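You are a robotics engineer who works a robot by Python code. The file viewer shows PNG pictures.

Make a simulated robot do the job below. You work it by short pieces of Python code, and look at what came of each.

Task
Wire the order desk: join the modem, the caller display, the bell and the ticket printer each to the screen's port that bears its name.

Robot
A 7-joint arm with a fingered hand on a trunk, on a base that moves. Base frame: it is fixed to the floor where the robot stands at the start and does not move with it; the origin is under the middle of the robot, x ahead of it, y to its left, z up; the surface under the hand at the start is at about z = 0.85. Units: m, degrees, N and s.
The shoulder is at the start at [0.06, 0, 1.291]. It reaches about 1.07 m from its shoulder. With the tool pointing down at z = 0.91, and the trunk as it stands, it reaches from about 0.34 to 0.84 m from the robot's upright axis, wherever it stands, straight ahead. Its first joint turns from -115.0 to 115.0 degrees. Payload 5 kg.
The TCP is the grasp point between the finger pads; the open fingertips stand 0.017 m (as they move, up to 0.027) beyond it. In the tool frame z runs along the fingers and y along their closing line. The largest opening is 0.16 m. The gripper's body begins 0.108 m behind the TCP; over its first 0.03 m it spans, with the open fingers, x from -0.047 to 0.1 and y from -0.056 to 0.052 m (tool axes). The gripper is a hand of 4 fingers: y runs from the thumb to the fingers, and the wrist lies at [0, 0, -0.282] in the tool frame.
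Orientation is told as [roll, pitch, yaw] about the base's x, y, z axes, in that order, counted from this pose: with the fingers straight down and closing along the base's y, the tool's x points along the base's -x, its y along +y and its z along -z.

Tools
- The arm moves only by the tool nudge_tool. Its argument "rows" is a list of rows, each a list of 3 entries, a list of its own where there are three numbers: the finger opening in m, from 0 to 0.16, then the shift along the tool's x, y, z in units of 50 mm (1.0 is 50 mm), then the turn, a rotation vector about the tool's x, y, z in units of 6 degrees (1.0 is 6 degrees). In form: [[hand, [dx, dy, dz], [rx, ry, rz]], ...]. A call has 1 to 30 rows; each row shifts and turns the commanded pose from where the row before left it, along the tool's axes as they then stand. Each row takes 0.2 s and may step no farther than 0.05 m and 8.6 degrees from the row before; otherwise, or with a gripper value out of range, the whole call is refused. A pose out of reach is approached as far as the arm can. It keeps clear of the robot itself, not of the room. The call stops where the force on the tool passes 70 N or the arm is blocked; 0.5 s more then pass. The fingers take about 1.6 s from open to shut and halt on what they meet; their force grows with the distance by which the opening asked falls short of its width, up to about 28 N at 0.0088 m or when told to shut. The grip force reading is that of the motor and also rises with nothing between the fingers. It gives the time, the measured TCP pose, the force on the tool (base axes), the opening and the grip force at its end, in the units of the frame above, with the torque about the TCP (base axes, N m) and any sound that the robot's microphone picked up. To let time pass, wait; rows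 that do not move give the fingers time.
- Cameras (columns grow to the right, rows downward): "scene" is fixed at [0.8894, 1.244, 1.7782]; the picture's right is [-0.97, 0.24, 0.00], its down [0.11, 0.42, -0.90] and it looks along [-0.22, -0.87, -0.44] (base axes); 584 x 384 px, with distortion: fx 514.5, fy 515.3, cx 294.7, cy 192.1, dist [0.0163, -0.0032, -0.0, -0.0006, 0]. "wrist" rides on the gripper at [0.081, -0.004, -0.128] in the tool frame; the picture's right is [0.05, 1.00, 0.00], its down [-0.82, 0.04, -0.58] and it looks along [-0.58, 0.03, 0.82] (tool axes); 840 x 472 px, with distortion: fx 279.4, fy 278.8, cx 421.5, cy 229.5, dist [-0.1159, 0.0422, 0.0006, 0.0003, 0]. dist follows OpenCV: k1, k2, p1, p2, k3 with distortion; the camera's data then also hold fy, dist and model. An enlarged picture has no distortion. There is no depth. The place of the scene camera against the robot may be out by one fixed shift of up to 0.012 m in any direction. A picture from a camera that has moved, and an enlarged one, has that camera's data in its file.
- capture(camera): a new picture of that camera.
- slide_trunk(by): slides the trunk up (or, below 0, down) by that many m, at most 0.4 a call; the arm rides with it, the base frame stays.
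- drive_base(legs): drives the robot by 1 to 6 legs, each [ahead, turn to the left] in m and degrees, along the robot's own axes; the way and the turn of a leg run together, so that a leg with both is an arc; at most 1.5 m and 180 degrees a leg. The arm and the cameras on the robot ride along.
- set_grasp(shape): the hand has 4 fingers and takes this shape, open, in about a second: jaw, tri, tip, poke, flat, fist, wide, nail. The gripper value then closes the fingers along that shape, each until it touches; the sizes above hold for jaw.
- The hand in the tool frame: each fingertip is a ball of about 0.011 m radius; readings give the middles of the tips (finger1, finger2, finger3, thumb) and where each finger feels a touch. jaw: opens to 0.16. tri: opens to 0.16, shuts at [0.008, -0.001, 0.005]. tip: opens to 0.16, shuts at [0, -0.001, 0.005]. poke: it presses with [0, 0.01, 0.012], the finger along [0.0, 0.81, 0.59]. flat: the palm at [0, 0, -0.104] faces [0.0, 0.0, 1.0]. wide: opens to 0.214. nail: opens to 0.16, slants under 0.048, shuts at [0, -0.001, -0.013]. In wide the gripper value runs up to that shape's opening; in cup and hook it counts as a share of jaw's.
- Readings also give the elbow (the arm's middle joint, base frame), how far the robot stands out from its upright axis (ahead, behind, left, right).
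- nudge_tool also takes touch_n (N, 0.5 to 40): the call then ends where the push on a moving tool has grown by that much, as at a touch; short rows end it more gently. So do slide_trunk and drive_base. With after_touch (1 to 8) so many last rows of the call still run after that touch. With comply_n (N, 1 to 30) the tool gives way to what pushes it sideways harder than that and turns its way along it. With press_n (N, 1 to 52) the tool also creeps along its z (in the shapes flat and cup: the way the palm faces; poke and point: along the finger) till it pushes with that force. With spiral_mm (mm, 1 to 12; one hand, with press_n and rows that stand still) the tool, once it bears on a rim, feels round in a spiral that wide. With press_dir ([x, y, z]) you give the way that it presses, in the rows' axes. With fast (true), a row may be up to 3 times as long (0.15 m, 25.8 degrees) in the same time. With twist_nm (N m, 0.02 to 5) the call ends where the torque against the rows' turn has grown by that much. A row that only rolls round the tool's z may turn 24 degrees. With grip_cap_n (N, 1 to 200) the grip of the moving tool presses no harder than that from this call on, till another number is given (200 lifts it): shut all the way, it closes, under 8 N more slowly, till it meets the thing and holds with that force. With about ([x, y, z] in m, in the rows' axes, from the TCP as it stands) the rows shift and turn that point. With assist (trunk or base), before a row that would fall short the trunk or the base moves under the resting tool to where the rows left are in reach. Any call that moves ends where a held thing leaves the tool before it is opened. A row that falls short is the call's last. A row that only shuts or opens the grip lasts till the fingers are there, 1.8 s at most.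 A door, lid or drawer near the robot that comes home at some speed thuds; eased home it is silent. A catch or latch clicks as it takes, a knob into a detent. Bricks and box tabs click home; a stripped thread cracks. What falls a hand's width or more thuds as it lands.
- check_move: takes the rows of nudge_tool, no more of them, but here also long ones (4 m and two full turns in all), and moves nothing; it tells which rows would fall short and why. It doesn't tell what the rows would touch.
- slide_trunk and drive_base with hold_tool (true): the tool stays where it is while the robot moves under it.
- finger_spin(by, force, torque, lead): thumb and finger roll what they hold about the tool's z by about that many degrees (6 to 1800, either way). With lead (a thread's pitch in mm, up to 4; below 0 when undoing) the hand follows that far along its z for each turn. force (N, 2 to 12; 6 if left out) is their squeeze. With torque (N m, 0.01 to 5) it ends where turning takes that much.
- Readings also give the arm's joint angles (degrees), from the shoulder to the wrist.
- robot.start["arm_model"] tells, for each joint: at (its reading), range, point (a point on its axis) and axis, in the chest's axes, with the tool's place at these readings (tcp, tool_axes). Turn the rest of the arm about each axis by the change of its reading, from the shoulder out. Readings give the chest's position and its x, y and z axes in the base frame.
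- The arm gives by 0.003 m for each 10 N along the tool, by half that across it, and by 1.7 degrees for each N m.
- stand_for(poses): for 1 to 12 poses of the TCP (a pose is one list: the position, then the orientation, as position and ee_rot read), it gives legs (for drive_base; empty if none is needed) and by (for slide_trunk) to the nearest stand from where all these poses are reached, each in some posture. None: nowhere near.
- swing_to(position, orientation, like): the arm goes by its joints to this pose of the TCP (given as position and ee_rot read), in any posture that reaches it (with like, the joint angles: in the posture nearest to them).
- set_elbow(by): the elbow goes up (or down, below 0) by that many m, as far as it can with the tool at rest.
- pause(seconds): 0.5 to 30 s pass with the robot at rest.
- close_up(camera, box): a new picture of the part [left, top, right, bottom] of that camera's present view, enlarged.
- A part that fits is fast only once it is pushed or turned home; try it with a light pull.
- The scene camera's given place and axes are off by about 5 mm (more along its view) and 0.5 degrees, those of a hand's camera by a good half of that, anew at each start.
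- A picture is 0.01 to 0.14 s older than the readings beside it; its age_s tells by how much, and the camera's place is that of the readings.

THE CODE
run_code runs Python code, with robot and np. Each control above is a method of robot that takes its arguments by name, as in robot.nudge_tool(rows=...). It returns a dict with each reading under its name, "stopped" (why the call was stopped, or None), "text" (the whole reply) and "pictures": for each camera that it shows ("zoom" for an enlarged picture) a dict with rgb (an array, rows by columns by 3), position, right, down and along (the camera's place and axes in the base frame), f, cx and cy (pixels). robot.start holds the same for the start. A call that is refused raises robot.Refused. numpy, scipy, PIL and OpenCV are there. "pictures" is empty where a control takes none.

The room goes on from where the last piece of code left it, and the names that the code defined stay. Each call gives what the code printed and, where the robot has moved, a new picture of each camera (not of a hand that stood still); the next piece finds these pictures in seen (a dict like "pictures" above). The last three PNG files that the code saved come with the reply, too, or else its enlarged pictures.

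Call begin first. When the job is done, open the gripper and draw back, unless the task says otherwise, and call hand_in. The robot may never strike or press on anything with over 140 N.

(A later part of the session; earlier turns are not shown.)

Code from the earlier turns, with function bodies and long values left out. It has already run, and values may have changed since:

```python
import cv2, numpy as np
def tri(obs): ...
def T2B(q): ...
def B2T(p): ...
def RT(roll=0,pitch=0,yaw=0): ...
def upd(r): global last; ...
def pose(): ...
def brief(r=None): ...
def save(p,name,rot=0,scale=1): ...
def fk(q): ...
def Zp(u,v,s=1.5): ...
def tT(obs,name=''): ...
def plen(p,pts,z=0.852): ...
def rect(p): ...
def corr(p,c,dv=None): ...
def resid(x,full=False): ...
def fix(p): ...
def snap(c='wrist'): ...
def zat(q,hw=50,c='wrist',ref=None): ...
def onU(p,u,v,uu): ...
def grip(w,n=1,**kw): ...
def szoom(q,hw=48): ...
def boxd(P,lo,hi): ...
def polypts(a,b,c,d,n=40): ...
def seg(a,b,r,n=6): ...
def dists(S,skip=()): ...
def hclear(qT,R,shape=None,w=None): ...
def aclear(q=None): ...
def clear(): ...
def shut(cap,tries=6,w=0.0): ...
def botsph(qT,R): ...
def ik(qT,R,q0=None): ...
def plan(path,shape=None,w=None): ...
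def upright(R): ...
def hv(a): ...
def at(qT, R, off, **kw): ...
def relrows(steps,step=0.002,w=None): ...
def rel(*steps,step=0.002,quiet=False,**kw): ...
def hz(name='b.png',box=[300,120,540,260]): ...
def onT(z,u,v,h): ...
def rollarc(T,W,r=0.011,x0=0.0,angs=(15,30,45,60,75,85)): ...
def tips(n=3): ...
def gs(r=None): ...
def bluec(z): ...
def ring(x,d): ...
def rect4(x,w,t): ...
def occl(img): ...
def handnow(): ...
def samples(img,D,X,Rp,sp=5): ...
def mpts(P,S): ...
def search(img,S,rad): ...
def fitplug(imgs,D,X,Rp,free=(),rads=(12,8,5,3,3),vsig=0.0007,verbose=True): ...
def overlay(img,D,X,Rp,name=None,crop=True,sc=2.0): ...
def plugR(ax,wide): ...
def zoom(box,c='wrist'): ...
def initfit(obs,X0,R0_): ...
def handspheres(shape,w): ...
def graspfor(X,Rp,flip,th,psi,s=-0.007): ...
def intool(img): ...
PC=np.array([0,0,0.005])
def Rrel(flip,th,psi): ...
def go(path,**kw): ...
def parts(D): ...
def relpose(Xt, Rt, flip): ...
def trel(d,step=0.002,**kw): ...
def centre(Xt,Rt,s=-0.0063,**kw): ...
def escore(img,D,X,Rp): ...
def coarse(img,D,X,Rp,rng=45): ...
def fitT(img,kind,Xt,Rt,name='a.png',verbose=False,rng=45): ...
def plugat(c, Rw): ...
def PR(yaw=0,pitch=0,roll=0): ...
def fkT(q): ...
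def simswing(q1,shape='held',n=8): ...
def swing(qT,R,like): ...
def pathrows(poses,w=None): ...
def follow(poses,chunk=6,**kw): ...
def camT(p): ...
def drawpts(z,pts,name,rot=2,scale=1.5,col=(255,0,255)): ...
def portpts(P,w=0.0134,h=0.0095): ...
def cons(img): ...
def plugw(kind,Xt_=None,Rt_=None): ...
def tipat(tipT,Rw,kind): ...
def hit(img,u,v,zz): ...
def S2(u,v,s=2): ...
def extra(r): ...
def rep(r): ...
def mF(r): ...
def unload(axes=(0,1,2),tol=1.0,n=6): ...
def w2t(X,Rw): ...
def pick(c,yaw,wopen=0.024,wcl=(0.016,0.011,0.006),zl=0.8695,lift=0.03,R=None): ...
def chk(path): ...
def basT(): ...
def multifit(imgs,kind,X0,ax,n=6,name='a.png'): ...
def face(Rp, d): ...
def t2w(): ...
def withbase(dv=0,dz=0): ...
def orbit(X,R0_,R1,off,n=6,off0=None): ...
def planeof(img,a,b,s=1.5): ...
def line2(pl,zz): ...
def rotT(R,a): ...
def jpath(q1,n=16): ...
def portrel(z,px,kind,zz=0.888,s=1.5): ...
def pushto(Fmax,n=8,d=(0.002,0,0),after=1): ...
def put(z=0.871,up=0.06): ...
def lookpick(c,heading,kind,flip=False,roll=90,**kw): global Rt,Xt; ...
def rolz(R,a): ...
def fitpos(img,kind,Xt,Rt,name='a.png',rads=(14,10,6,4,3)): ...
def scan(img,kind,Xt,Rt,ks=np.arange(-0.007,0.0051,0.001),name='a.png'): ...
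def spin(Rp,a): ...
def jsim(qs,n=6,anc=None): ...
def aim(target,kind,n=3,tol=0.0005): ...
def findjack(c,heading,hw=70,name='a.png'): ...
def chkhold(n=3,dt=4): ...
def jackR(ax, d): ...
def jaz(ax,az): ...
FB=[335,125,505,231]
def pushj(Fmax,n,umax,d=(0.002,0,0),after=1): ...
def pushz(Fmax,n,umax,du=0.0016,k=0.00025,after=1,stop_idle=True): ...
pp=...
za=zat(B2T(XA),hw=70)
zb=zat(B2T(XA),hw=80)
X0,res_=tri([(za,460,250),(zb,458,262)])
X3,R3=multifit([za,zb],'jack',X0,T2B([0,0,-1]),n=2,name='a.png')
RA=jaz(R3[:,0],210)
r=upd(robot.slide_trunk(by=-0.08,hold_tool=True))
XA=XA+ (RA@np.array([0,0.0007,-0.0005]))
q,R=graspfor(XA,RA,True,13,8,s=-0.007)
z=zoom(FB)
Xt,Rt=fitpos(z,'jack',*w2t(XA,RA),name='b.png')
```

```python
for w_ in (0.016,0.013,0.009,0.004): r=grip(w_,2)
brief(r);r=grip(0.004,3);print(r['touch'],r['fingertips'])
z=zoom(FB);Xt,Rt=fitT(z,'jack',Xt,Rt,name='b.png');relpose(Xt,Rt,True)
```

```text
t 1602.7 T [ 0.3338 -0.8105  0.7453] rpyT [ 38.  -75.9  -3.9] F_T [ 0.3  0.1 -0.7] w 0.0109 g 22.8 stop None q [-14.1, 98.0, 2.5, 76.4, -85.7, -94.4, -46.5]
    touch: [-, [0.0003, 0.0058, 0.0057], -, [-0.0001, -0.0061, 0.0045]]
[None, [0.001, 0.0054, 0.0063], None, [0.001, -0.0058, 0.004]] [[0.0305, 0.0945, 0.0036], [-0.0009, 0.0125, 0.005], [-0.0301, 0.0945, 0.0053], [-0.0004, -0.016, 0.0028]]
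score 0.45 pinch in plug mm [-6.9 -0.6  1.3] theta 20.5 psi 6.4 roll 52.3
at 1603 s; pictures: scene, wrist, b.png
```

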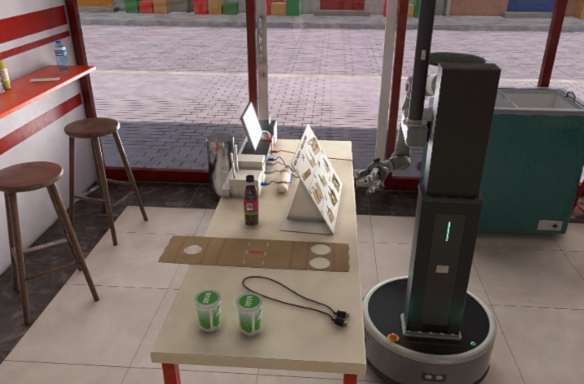

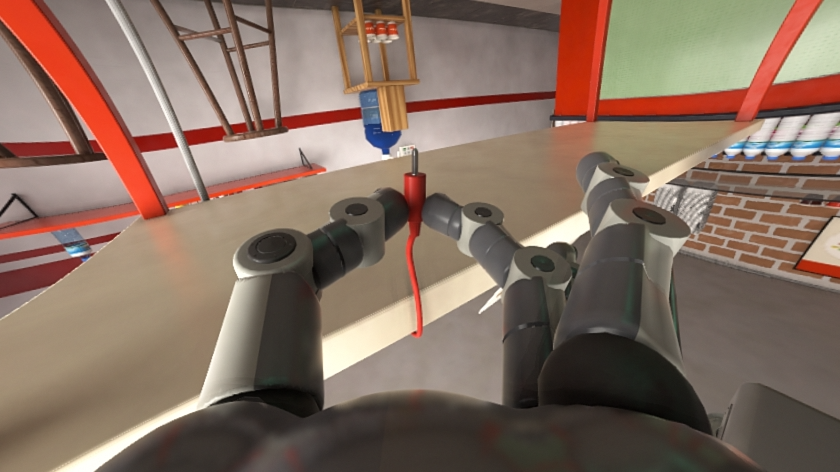

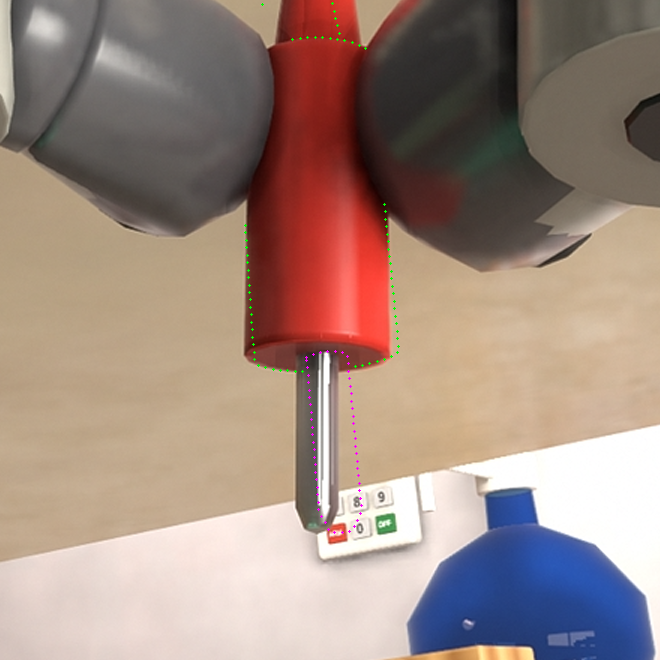

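```python
def jfit(z,name='b.png',th=13,psi=3,s=-0.007):
    global Xt,Rt
    Rt0=Rrel(True,th,psi).T;Xt0=PC-Rt0@np.array([s,0,0.001])
    Xt,Rt=fitT(z,'jack',Xt0,Rt0,name=name);p,R=pose();Rt=R.T@jackR(R@Rt[:,0],B2T(-R[:,2]));relpose(Xt,Rt,True)
jfit(z,'a.png')
R=pose()[1]
ok=go([([0.305,-0.82,0.78],R),([0.27,-0.83,0.86],R),([0.31,-0.85,0.95],RT(15,-55,15))],step=0.008,ang=4,touch_n=2.5)
r=upd(robot.slide_trunk(by=0.07,hold_tool=True))
Pb=np.array([0.7403,-0.8935,0.888]);Rw=PR(-4,0,0)
pp=[([0.42,-0.88,1.0],RT(10,-28,25)),([0.52,-0.90,1.0],RT(0,0,55)),([0.54,-0.91,0.99],RT(0,0,115)),([0.58,-0.90,0.97],RT(0,5,168)),tipat([0.698,-0.891,0.915],Rw,'jack')]
plan(pp+[tipat(Pb+[0.009,0,0],Rw,'jack'),tipat(Pb+[0.014,0,0],Rw,'jack')],shape='held')
```

```text
score 0.91 pinch in plug mm [-6.9 -0.3  1.4] theta 12.1 psi 1.5 roll 3.9
t 1605.7 T [ 0.3048 -0.8203  0.7819] rpyT [ 37.8 -75.7  -3.1] F_T [-0.4 -0.3 -0.1] w 0.0107 g 21.3 stop None q [-11.8, 92.5, 0.9, 82.1, -87.0, -96.3, -46.6]
    touch: [-, [-0.0007, 0.0059, 0.0064], -, [-0.0003, -0.0068, 0.0045]]
hand {'table': 0.0436, 'leg': 0.1393, 'sign': 0.2302, 'wrap': 0.3759} arm {'table': 0.212, 'leg': 0.2353, 'sign': 0.4768, 'printer': 0.5977} [ 0.06  -0.907  1.223]
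t 1609.5 T [ 0.2695 -0.8301  0.8593] rpyT [ 37.6 -75.7  -3.5] F_T [ 1.1 -0.4  0.2] w 0.0107 g 21.6 stop None q [-8.8, 80.9, -0.8, 94.0, -88.4, -98.3, -47.0]
    touch: [-, [-0.0004, 0.0053, 0.0065], -, [-0.0001, -0.0059, 0.0053]]
hand {'table': 0.0594, 'leg': 0.1595, 'sign': 0.2621, 'wrap': 0.4011} arm {'table': 0.2547, 'leg': 0.2825, 'sign': 0.503, 'wrap': 0.6327} [ 0.04  -0.913  1.302]
t 1614.0 T [ 0.3111 -0.8505  0.9487] rpyT [ 15.3 -55.3  14.6] F_T [-0.4  0.6  0.1] w 0.0107 g 20.9 stop None q [-23.8, 54.0, -8.0, 112.8, -87.9, -79.3, -44.9]
    touch: [-, [-0.0003, 0.0056, 0.0061], -, [-0.0002, -0.0062, 0.0047]]
hand {'table': 0.0842, 'leg': 0.1839, 'sign': 0.2599, 'wrap': 0.3789} arm {'table': 0.2872, 'leg': 0.3256, 'sign': 0.5053, 'printer': 0.5804} [ 0.114 -0.841  1.475]
[ 0.42 -0.88  1.  ] err 0.0 [ -52.   53.  -19.   98. -103.  -63.  -19.] H {'table': 0.1272, 'leg': 0.2121, 'sign': 0.2409, 'bell': 0.3052} A {'table': 0.3315, 'leg': 0.3668, 'sign': 0.4351, 'printer': 0.4413}
[ 0.52 -0.9   1.  ] err 0.0 [ -78.   62.  -35.   80. -124.  -60.   -8.] H {'table': 0.1305, 'printer': 0.1829, 'dome': 0.1907, 'bell': 0.2003} A {'panel': 0.304, 'sign': 0.3185, 'printer': 0.3282, 'dome': 0.3334}
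[ 0.54 -0.91  0.99] err 0.0 [ -71.   63.  -25.   73. -135.  -59.  -61.] H {'table': 0.1205, 'dome': 0.1634, 'printer': 0.1689, 'leg': 0.1738} A {'panel': 0.2837, 'printer': 0.3076, 'dome': 0.3139, 'sign': 0.3232}
[ 0.58 -0.9   0.97] err 0.0 [ -66.   63.  -13.   71. -147.  -50. -110.] H {'table': 0.1001, 'printer': 0.142, 'bell': 0.1517, 'dome': 0.1534} A {'panel': 0.2576, 'printer': 0.2837, 'dome': 0.2875, 'sign': 0.3008}
[ 0.663 -0.889  0.921] err 0.0 [ -66.   74.   -9.   56. -146.  -47. -114.] H {'printer': 0.0489, 'table': 0.0496, 'bell': 0.0658, 'dome': 0.0713} A {'panel': 0.1904, 'printer': 0.2158, 'dome': 0.216, 'bell': 0.2361}
[ 0.714 -0.891  0.894] err 0.0 [ -65.   90.  -10.   27. -146.  -62. -101.] H {'printer': -0.0024, 'bell': 0.0145, 'dome': 0.0216, 'table': 0.0226} A {'panel': 0.1345, 'dome': 0.1686, 'printer': 0.1697, 'bell': 0.1908}
[ 0.719 -0.891  0.894] err 0.0 [ -65.   93.  -10.   21. -145.  -65.  -99.] H {'printer': -0.0074, 'bell': 0.0095, 'dome': 0.0167, 'screen': 0.0185} A {'panel': 0.1298, 'dome': 0.1667, 'printer': 0.1679, 'bell': 0.1892}
at 1616 s; pictures: scene, wrist, a.png
```

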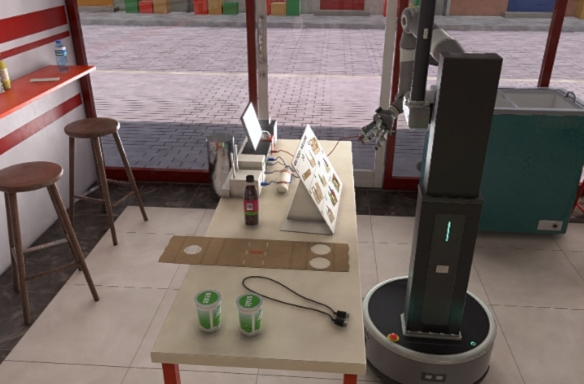

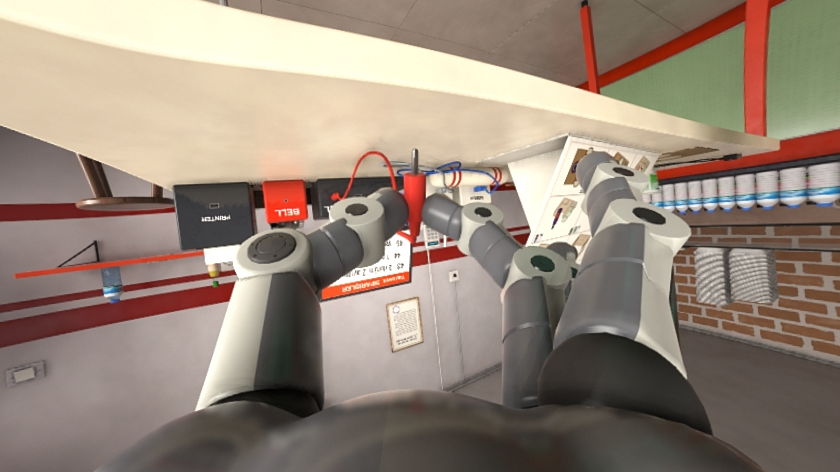

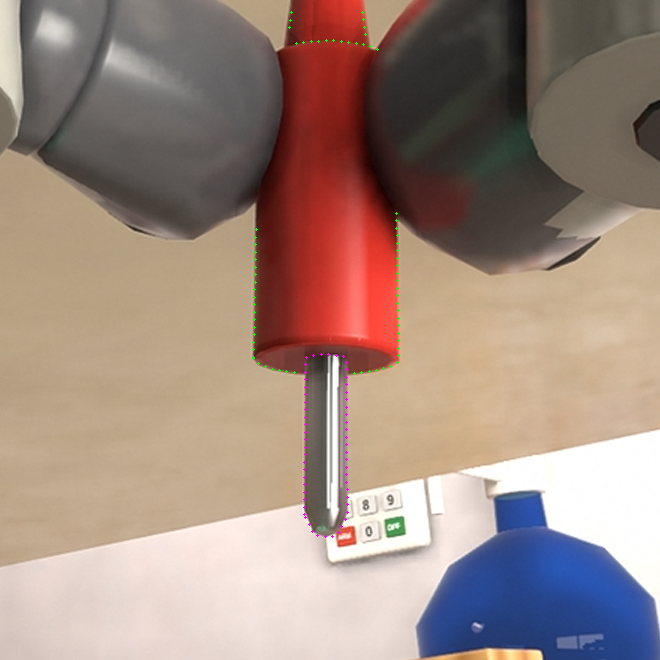

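```python
ok=go(pp[:3],step=0.015,ang=5)
r=upd(robot.drive_base(legs=[[0.12,0.9]],hold_tool=True));brief(r);print(basT())
Rw=PR(-5,0,0)
ok=go([pp[3],tipat([0.698,-0.8905,0.915],Rw,'jack')],step=0.012,ang=5)
z=zoom(FB);jfit(z);tip,_=plugw('jack')
s=szoom(tip+[0.0,0,-0.01],16);save(s,'c.png',scale=1.5)
z=zat(Pb,hw=45);print(camT(z))
drawpts(cons(z),portpts(Pb,0.007,0.007),'a.png')
```

```text
t 1618.0 T [ 0.4187 -0.8796  0.9991] rpyT [  9.7 -27.9  25.1] F_T [-0.5  0.5 -0.6] w 0.0107 g 21.7 stop None q [-51.2, 52.5, -17.3, 98.6, -104.8, -61.6, -18.8]
    touch: [-, [0.0004, 0.006, 0.0064], -, [0.0001, -0.0059, 0.005]]
hand {'table': 0.1264, 'leg': 0.2116, 'sign': 0.2352, 'bell': 0.3063} arm {'table': 0.3322, 'leg': 0.3676, 'sign': 0.4342, 'printer': 0.4413} [ 0.236 -0.751  1.557]
t 1620.3 T [ 0.5204 -0.8995  1.    ] rpyT [ 0.1  0.  55. ] F_T [-0.1 -0.3 -0.3] w 0.0106 g 21.3 stop None q [-75.6, 60.8, -30.8, 79.1, -128.5, -58.5, -6.4]
    touch: [-, [-0.0002, 0.0051, 0.006], -, [0.0001, -0.0059, 0.0056]]
hand {'table': 0.1305, 'printer': 0.1825, 'dome': 0.1902, 'bell': 0.1998} arm {'panel': 0.3027, 'sign': 0.3205, 'printer': 0.327, 'dome': 0.3323} [ 0.327 -0.645  1.51 ]
t 1623.4 T [ 0.5416 -0.9112  0.9899] rpyT [ -0.1  -0.3 115.3] F_T [0.2 0.2 0.5] w 0.0101 g 19.5 stop None q [-69.3, 62.2, -21.5, 72.5, -139.1, -58.6, -59.0]
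    touch: [-, [-0.0003, 0.0055, 0.0072], -, [0.0003, -0.0064, 0.0048]]
hand {'table': 0.1203, 'dome': 0.1622, 'printer': 0.1673, 'bell': 0.173} arm {'panel': 0.2823, 'printer': 0.3069, 'dome': 0.3134, 'sign': 0.3252} [ 0.319 -0.677  1.499]
t 1626.7 T [ 0.5405 -0.9095  0.9911] rpyT [  0.   -0.2 115. ] F_T [ 0.7 -0.5  0.3] w 0.0101 g 18.6 stop None q [-80.5, 55.2, -22.1, 88.2, -139.5, -49.1, -56.4]
    touch: [-, [-0.0005, 0.005, 0.0055], -, [0.0, -0.007, 0.0053]]
(array([-0.007, -0.588]), -108.9)
t 1629.4 T [ 0.5803 -0.8996  0.9696] rpyT [  0.2   4.9 168.1] F_T [-0.5 -0.6  0.1] w 0.0101 g 19.6 stop None q [-79.9, 57.6, -18.9, 85.8, -140.4, -42.3, -110.5]
    touch: [-, [-0.0004, 0.0049, 0.0066], -, [-0.0006, -0.0074, 0.0051]]
hand {'table': 0.0997, 'printer': 0.1415, 'bell': 0.1514, 'dome': 0.153} arm {'panel': 0.2585, 'printer': 0.2847, 'dome': 0.2884, 'sign': 0.2997} [ 0.327 -0.723  1.525]
t 1631.8 T [ 0.6637 -0.8859  0.9213] rpyT [ -0.8  12.  172.4] F_T [ 0.9 -0.1  0. ] w 0.0101 g 19.0 stop None q [-78.5, 67.6, -14.8, 72.3, -139.0, -37.8, -114.4]
    touch: [-, [-0.0008, 0.0048, 0.0053], -, [0.0001, -0.0076, 0.0048]]
hand {'table': 0.0491, 'printer': 0.0504, 'bell': 0.0649, 'screen': 0.0697} arm {'panel': 0.1907, 'dome': 0.2167, 'printer': 0.2171, 'bell': 0.2368} [ 0.351 -0.734  1.462]
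score 0.88 pinch in plug mm [-7.1 -0.5  2. ] theta 12.9 psi 1.2 roll 3.9
plug c [ 0.6718 -0.8861  0.9144] tip [ 0.6987 -0.8886  0.914 ] ypr [-5.4  0.7  0.4]
[ 0.7174 -0.8955  1.0651]
at 1632 s; pictures: scene, wrist, b.png, c.png, a.png
```

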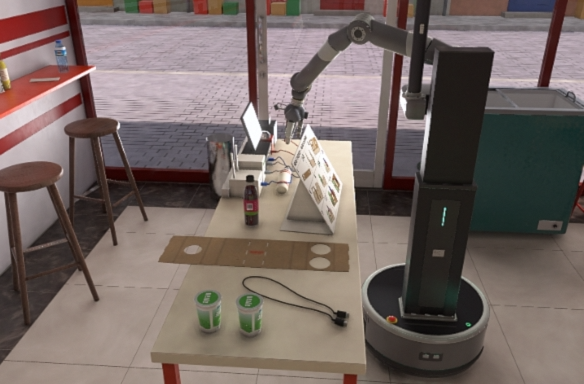

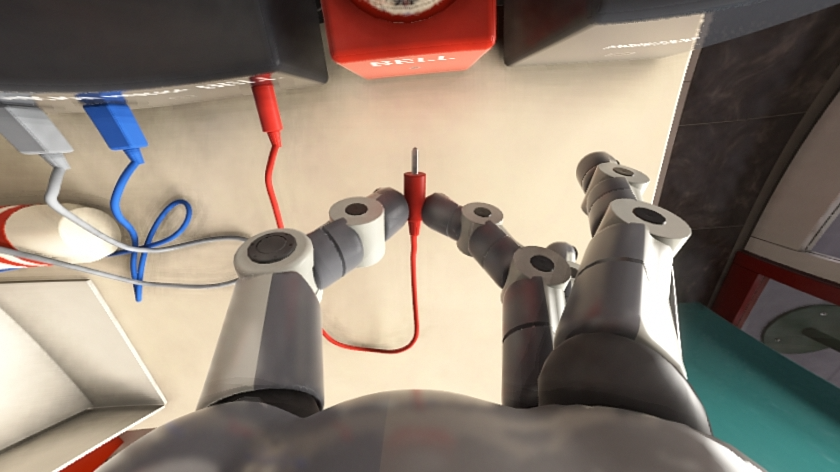

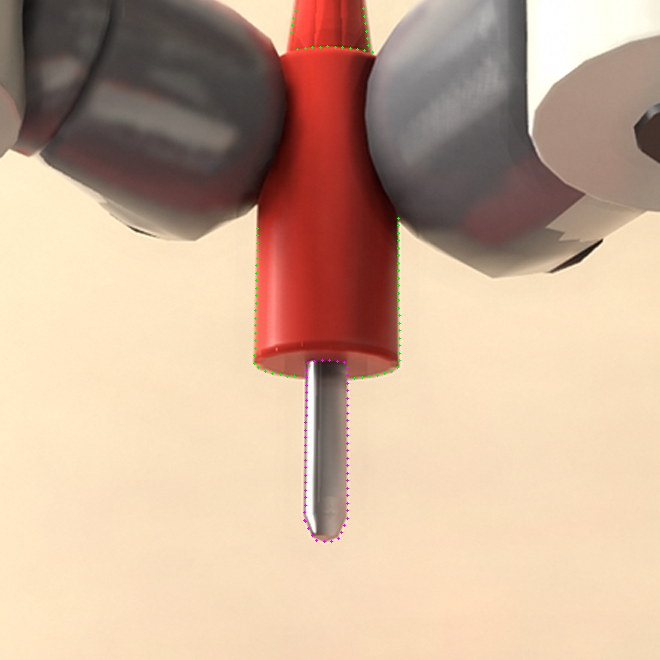

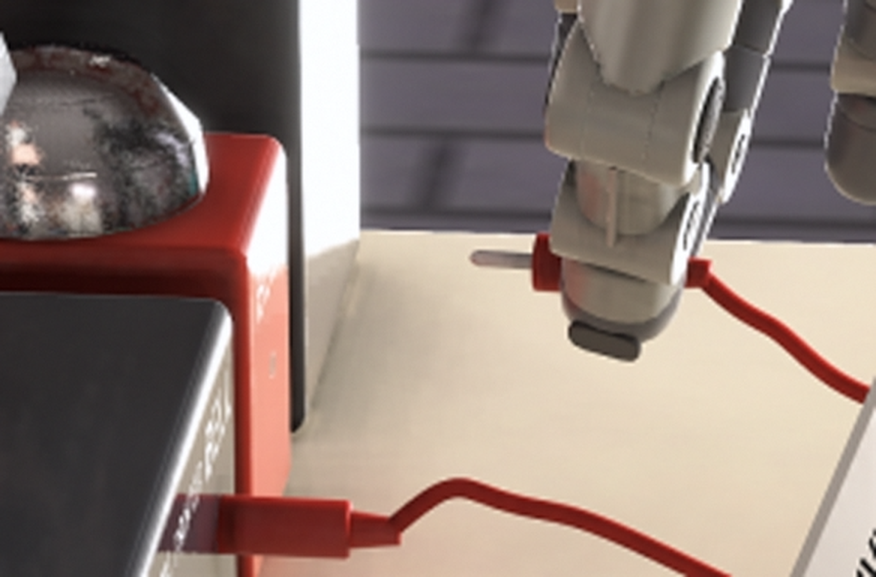

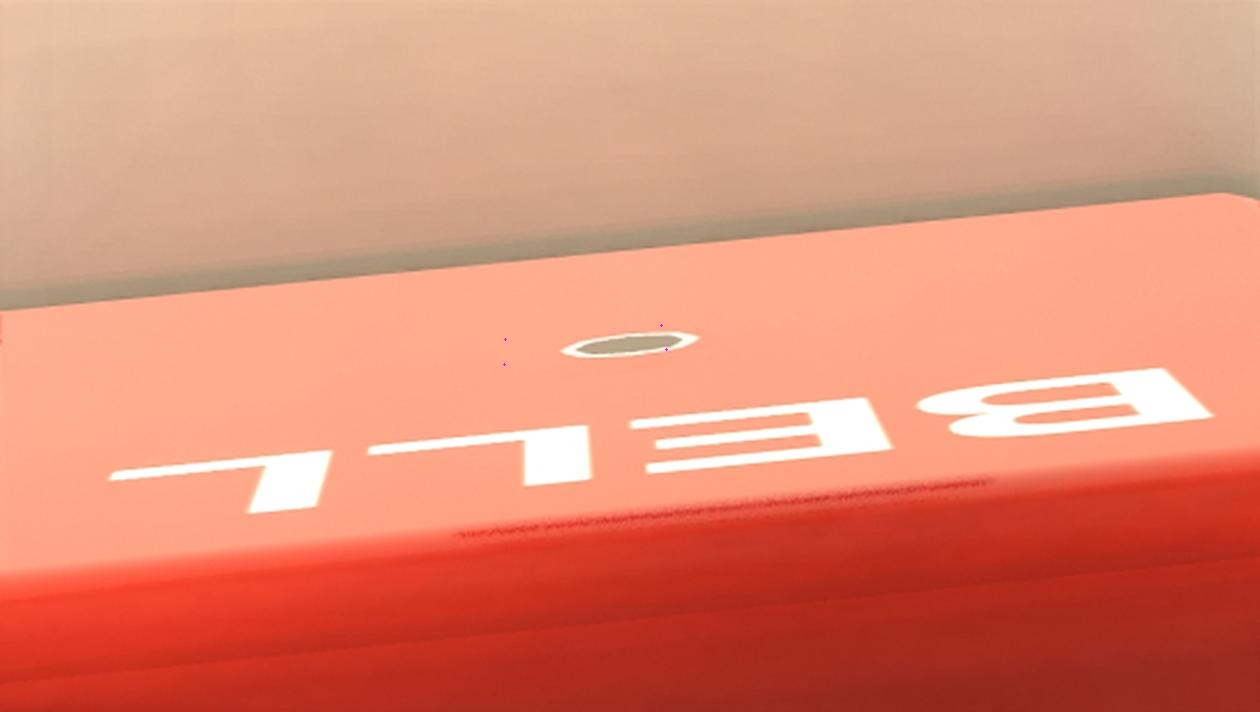

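```python
d=portrel(z,(630,344),'jack');tip,_=plugw('jack');Pm=tip+d
Rw=PR(-4.5,0.5,0)
go([tipat(Pm+[-0.016,0.001,0.008],Rw,'jack')],step=0.005,touch_n=2.5)
go([tipat(Pm+[-0.006,0.0004,0.0],Rw,'jack')],step=0.002,touch_n=2)
z=zoom(FB);Xt,Rt=fitpos(z,'jack',Xt,Rt,name='b.png');relpose(Xt,Rt,True)
aim(Pm+[-0.004,0.0003,0.0002],'jack')
s=szoom(Pm+[-0.005,0,0],10);save(s,'a.png',scale=2)
```

```text
plug c [ 0.6718 -0.8861  0.9144] tip [ 0.6987 -0.8886  0.914 ] ypr [-5.4  0.7  0.4]
port [ 0.7404 -0.8915  0.888 ] port-tip [ 41.8  -2.9 -26. ]
plug c [ 0.6718 -0.8861  0.9144] tip [ 0.6987 -0.8886  0.914 ] ypr [-5.4  0.7  0.4]
t 1633.7 T [ 0.6892 -0.8901  0.9031] rpyT [ -0.4  12.3 173.4] F_T [-0.4  0.1  0. ] w 0.0101 g 19.0 stop None q [-78.5, 72.7, -15.4, 64.1, -139.0, -40.8, -111.9]
    touch: [-, [0.0001, 0.0046, 0.0058], -, [-0.0006, -0.007, 0.0052]]
hand {'printer': 0.0233, 'table': 0.0314, 'bell': 0.0396, 'dome': 0.0449} arm {'panel': 0.1629, 'dome': 0.1899, 'printer': 0.1908, 'bell': 0.2108} [ 0.359 -0.736  1.428]
t 1635.6 T [ 0.6988 -0.8881  0.8966] rpyT [ -0.4  12.3 173.4] F_T [ 0.8 -0.8 -0.5] w 0.0101 g 19.5 stop None q [-78.7, 75.0, -15.8, 60.5, -138.9, -42.2, -110.1]
    touch: [-, [0.0002, 0.0052, 0.0066], -, [-0.0004, -0.0069, 0.0046]]
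hand {'printer': 0.0137, 'table': 0.0249, 'bell': 0.0301, 'dome': 0.0348} arm {'panel': 0.1508, 'dome': 0.178, 'printer': 0.1799, 'bell': 0.1993} [ 0.362 -0.736  1.413]
score 0.85 pinch in plug mm [-7.  -0.5  2.7] theta 12.9 psi 1.2 roll 3.9
plug c [ 0.7104 -0.8885  0.8875] tip [ 0.7373 -0.8907  0.8872] ypr [-4.5  0.5 -0.1]
at 1638 s; pictures: scene, wrist, b.png, a.png
```

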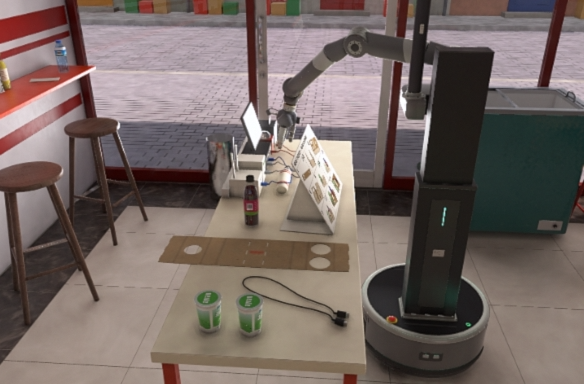

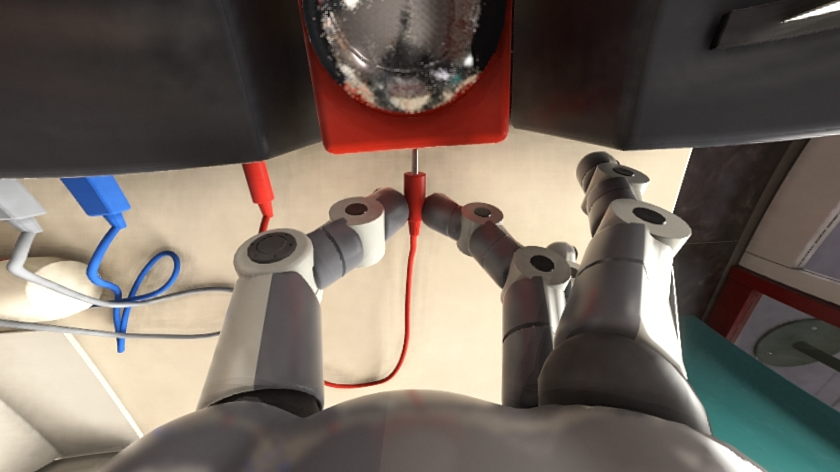

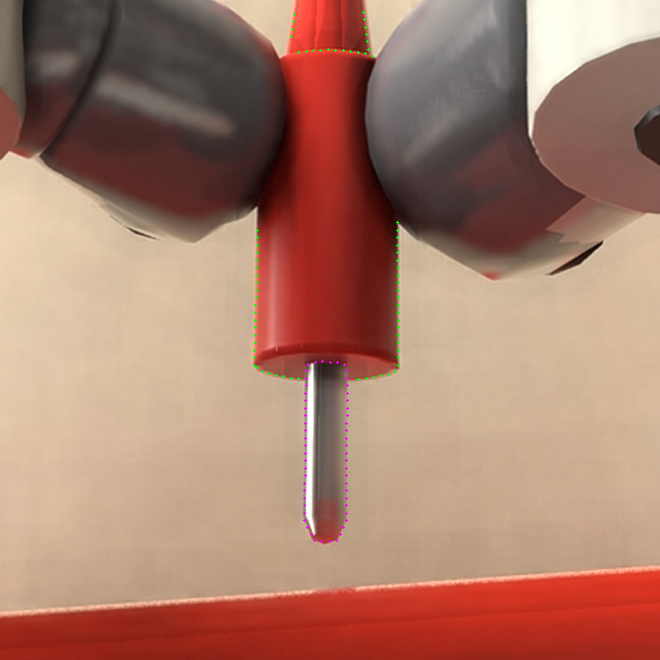

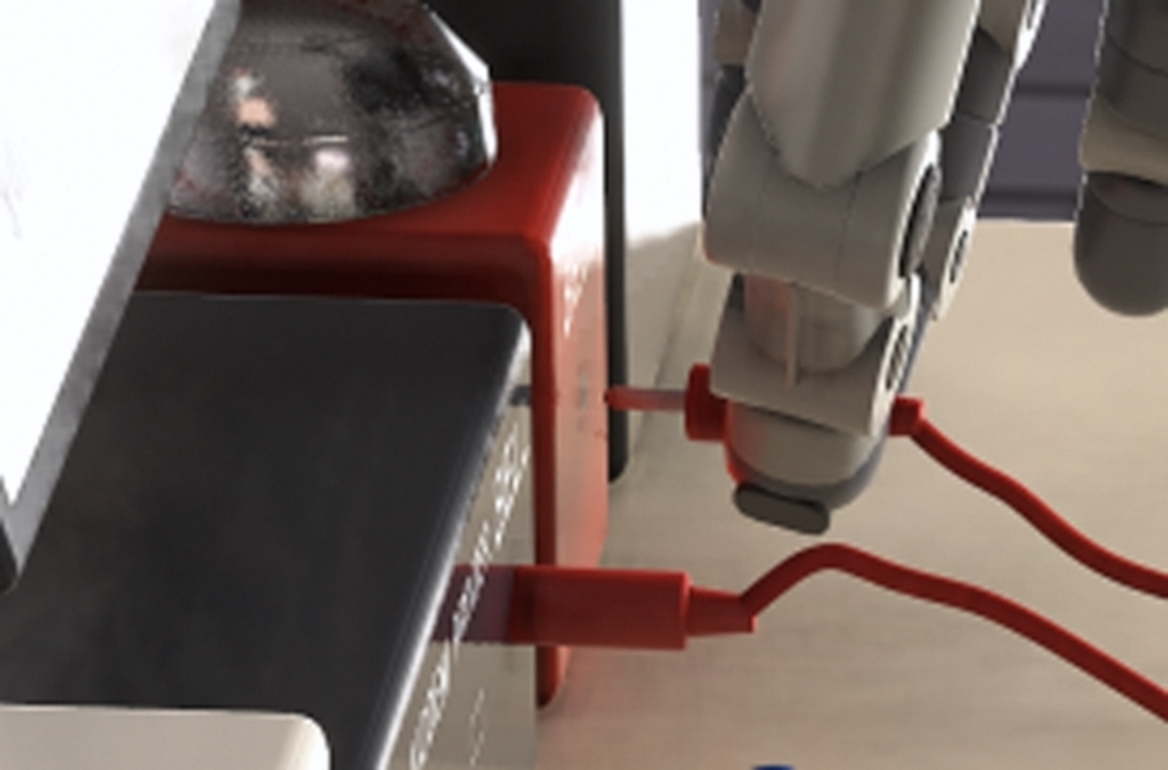

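```python
rel([0.0005,-0.0005,0.0009],[0,0,0],step=0.001,quiet=True);plugw('jack')
ok=pushz(9,9,0.7165,du=0.0017,k=0.0002);plugw('jack');clear()
s=szoom(Pm+[-0.005,0,0],10);save(s,'a.png',scale=2)
```

```text
plug c [ 0.7105 -0.8885  0.8907] tip [ 0.7374 -0.8905  0.8904] ypr [-4.4  0.5 -0. ]
[ 0.7036 -0.8885  0.8974] F [ 0.1 -0.2 -0.2] gap 28.5 ['-', 'T', '-', 'T'] []
[ 0.7055 -0.8879  0.897 ] F [ 0.2 -0.1 -0.2] gap 28.5 ['-', 'T', '-', 'T'] []
[ 0.7069 -0.889   0.8978] F [-0.3 -0.4 -0.4] gap 28.5 ['-', 'T', '-', 'T'] []
[ 0.7066 -0.8895  0.898 ] F [-0.9  0.4 -0.7] gap 28.5 ['-', 'T', '-', 'T'] []
[ 0.7093 -0.8897  0.8964] F [-3.4 -0.5  0. ] gap 28.5 ['-', 'T', '-', 'T'] []
[ 0.7101 -0.89    0.8976] F [-5.1  0.  -0.3] gap 28.5 ['-', 'T', '-', 'T'] []
[ 0.7119 -0.8887  0.8966] F [-4.6 -0.1  0.1] gap 28.5 ['T', 'T', '-', 'T'] []
plug c [ 0.7199 -0.8888  0.889 ] tip [ 0.7468 -0.8909  0.8887] ypr [-4.5  0.6 -0. ]
hand {'printer': 0.0006, 'bell': 0.0169, 'screen': 0.0242, 'dome': 0.0243} arm {'panel': 0.138, 'dome': 0.1719, 'printer': 0.1737, 'bell': 0.194} [ 0.364 -0.736  1.398]
at 1646 s; pictures: scene, wrist, a.png
```

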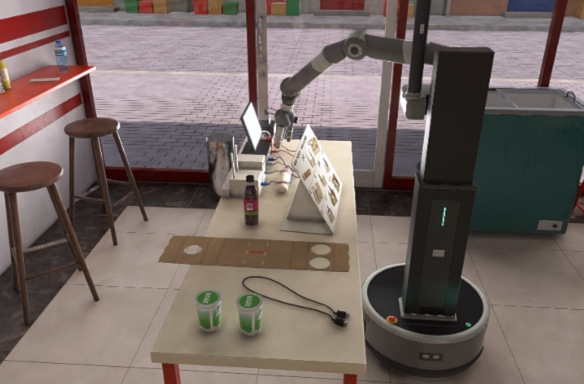

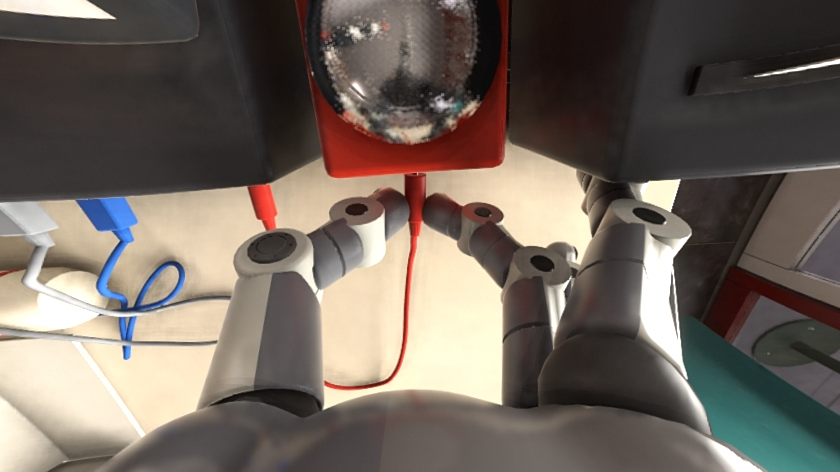

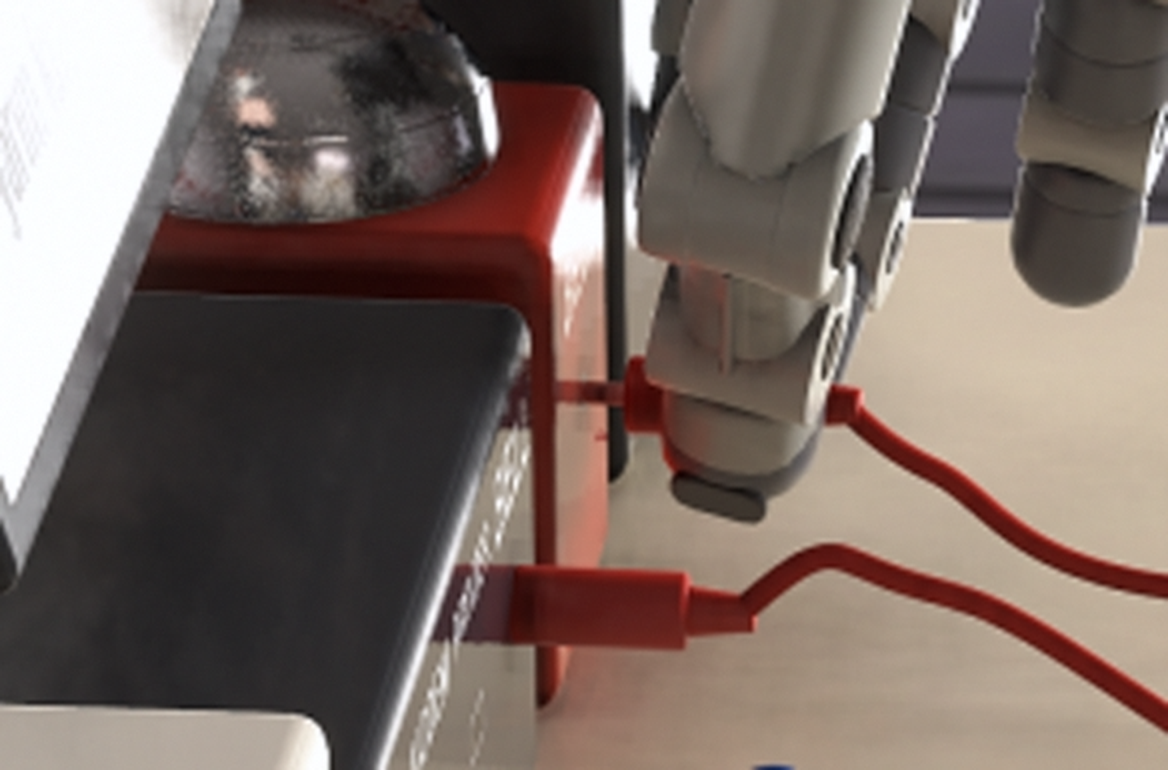

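```python
rel([-0.002,0,0],step=0.002);unload(n=3)
for w_ in (0.009,0.013,0.02): r=grip(w_,2)
Xw,Rw_=t2w()
rel([-0.016,0.0,-0.002],step=0.003)
q=B2T(pose()[0]);go([([q[0],-0.890,0.8935],RT(0,11.5,177))],step=0.001,ang=1.5)
z=zoom([335,115,505,211]);Xt,Rt=fitT(z,'jack',*w2t(Xw,Rw_),name='a.png');Rt=pose()[1].T@jackR(pose()[1]@Rt[:,0],[0,0,1]);plugw('jack');relpose(Xt,Rt,True)
s=szoom(Pm+[-0.015,0,0],10);save(s,'b.png',scale=1.5)
```

```text
t 1647.1 T [ 0.7117 -0.8888  0.8967] rpyT [ -0.6  12.4 173.4] F_T [-1.6 -0.6 -0.7] w 0.0102 g 19.4 stop None q [-78.6, 77.1, -16.4, 55.9, -138.7, -45.0, -107.6]
    touch: [-, [0.0002, 0.0054, 0.0062], -, [0.0002, -0.0062, 0.0048]]
F [-1.8 -0.  -0.6]
F [-1.7  0.1 -0.2]
F [ 1.9 -1.4 -0.8]
t 1654.3 T [ 0.6949 -0.8905  0.895 ] rpyT [ -0.3  12.3 173.4] F_T [-0.2 -0.5 -0.5] w 0.0201 g 0.1 stop None q [-78.6, 74.7, -15.8, 61.5, -138.6, -41.5, -111.1]
t 1655.2 T [ 0.6956 -0.8894  0.892 ] rpyT [ -0.4  11.5 176.8] F_T [ 0.4  0.1 -0.3] w 0.0201 g 0.0 stop None q [-78.1, 75.4, -15.3, 59.7, -139.2, -43.5, -112.8]
hand {'printer': 0.0111, 'table': 0.0206, 'dome': 0.0334, 'bell': 0.034} arm {'panel': 0.1502, 'dome': 0.1764, 'printer': 0.1773, 'bell': 0.1977} [ 0.362 -0.739  1.41 ]
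score 0.61 plug c [ 0.7198 -0.891   0.8877] tip [ 0.7467 -0.8926  0.8878] ypr [-3.4 -0.2 -0. ]
pinch in plug mm [-23.3   0.2  -0.5] theta 11.3 psi -1.0 roll 3.8
at 1655 s; pictures: scene, wrist, a.png, b.png
```

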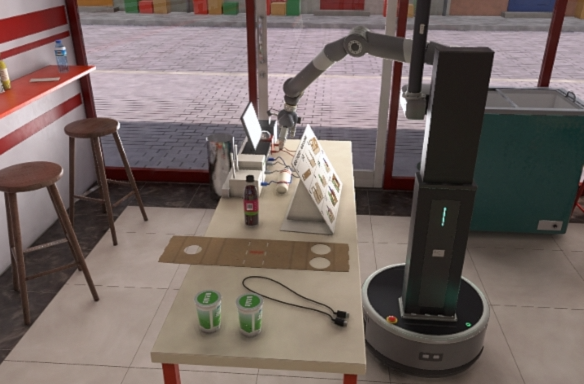

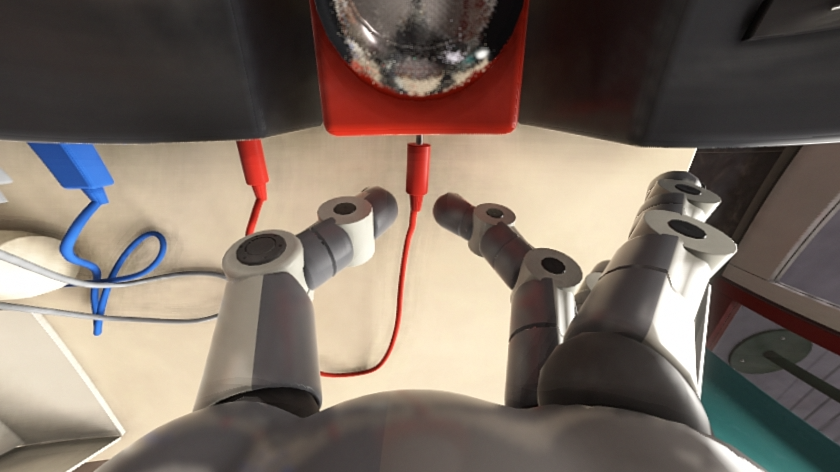

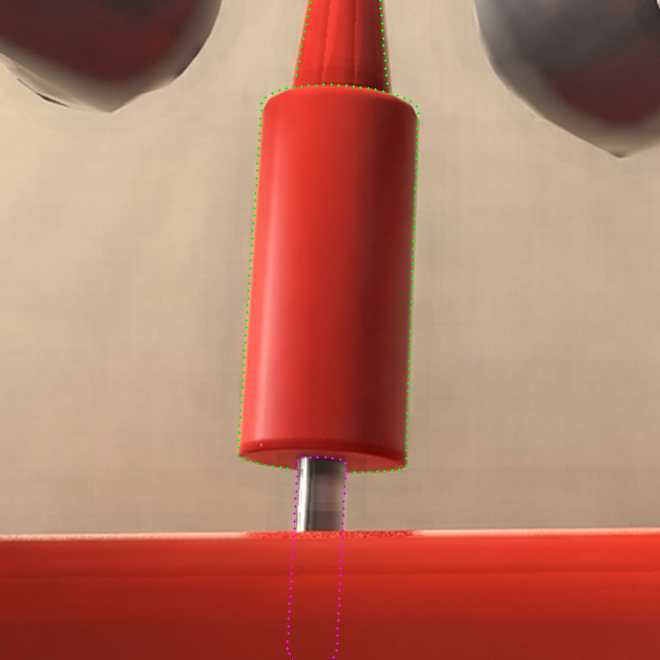

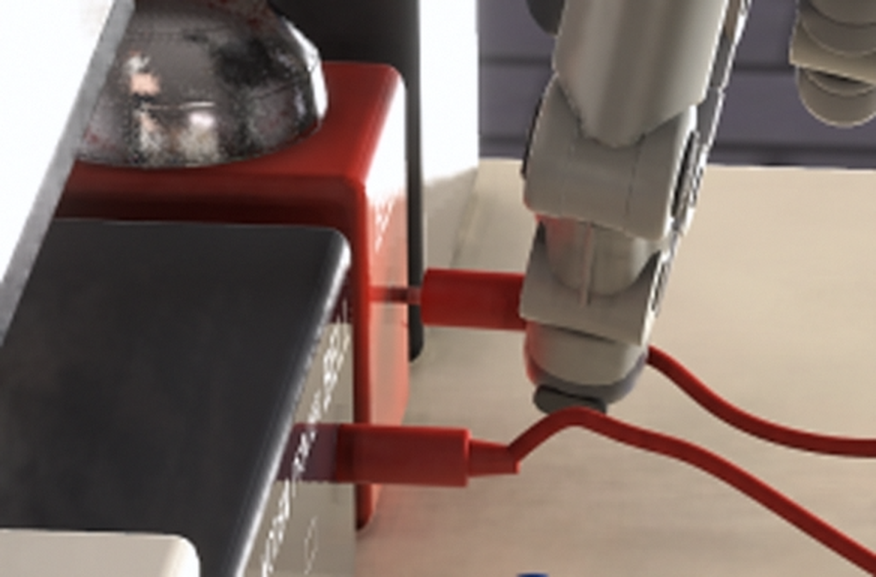

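```python
rel([0.0008,0,0.0008],step=0.001)
for w_ in (0.014,0.008): r=grip(w_,2)
r=shut(15,w=0.0)
rel([0.001,-0.001,0],step=0.001)
ok=pushz(21,14,0.709);print(ok)
s=szoom(Pm+[-0.015,0,0],10);save(s,'b.png',scale=1.5)
z=zoom([335,115,505,211]);save(z,'c.png',scale=1.2)
```

```text
t 1656.1 T [ 0.6958 -0.8902  0.8934] rpyT [ -0.4  11.5 177.3] F_T [-0.1  0.6 -0.1] w 0.0201 g 0.1 stop None q [-77.9, 75.6, -15.2, 59.4, -139.2, -43.8, -113.2]
w 0.0 g 15.1 tips [[0.0295, 0.1035, 0.0026], [0.0008, 0.0098, 0.0058], [-0.0301, 0.0979, 0.0046], [0.0006, -0.0135, 0.0039]] touch [None, [0.0009, 0.0037, 0.005], None, [0.001, -0.0031, 0.0042]] F [ 0.4  0.  -0.5]
t 1661.0 T [ 0.6959 -0.8908  0.8931] rpyT [ -0.4  11.4 177.3] F_T [-1.7  0.2 -0.2] w 0.0 g 15.0 stop None q [-77.8, 75.7, -15.3, 59.0, -139.2, -44.1, -113.0]
    touch: [-, [0.0012, 0.0035, 0.005], -, [0.0022, -0.0031, 0.0041]]
[ 0.6979 -0.891   0.8932] F [-3.2 -0.1  0.1] gap 23.3 ['-', 'T', '-', 'T'] []
[ 0.6978 -0.8903  0.8923] F [-4.8  0.1  0. ] gap 24.3 ['-', 'T', '-', 'T'] []
[ 0.6989 -0.8918  0.8927] F [-6.6  0.2 -0.1] gap 24.3 ['-', 'T', '-', 'T'] []
[ 0.6989 -0.8911  0.892 ] F [-8.5  0.3 -0.2] gap 24.3 ['-', 'T', '-', 'T'] []
[ 0.7011 -0.89    0.894 ] F [-10.3   0.    0.2] gap 24.3 ['-', 'T', '-', 'T'] []
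[ 0.7004 -0.8914  0.8921] F [-12.3   0.3   0.6] gap 24.3 ['-', 'T', '-', 'T'] []
[ 0.7006 -0.8911  0.8919] F [-13.3   0.3   0.6] gap 24.3 ['-', 'T', '-', 'T'] []
[ 0.7052 -0.8918  0.8929] F [-10.4   0.1   0.3] gap 24.3 ['-', 'T', '-', 'T'] ['heard: snap']
[ 0.7055 -0.8918  0.8917] F [-13.1   0.4   0.6] gap 24.3 ['-', 'T', '-', 'T'] []
True
at 1671 s; pictures: scene, wrist, b.png, c.png
```

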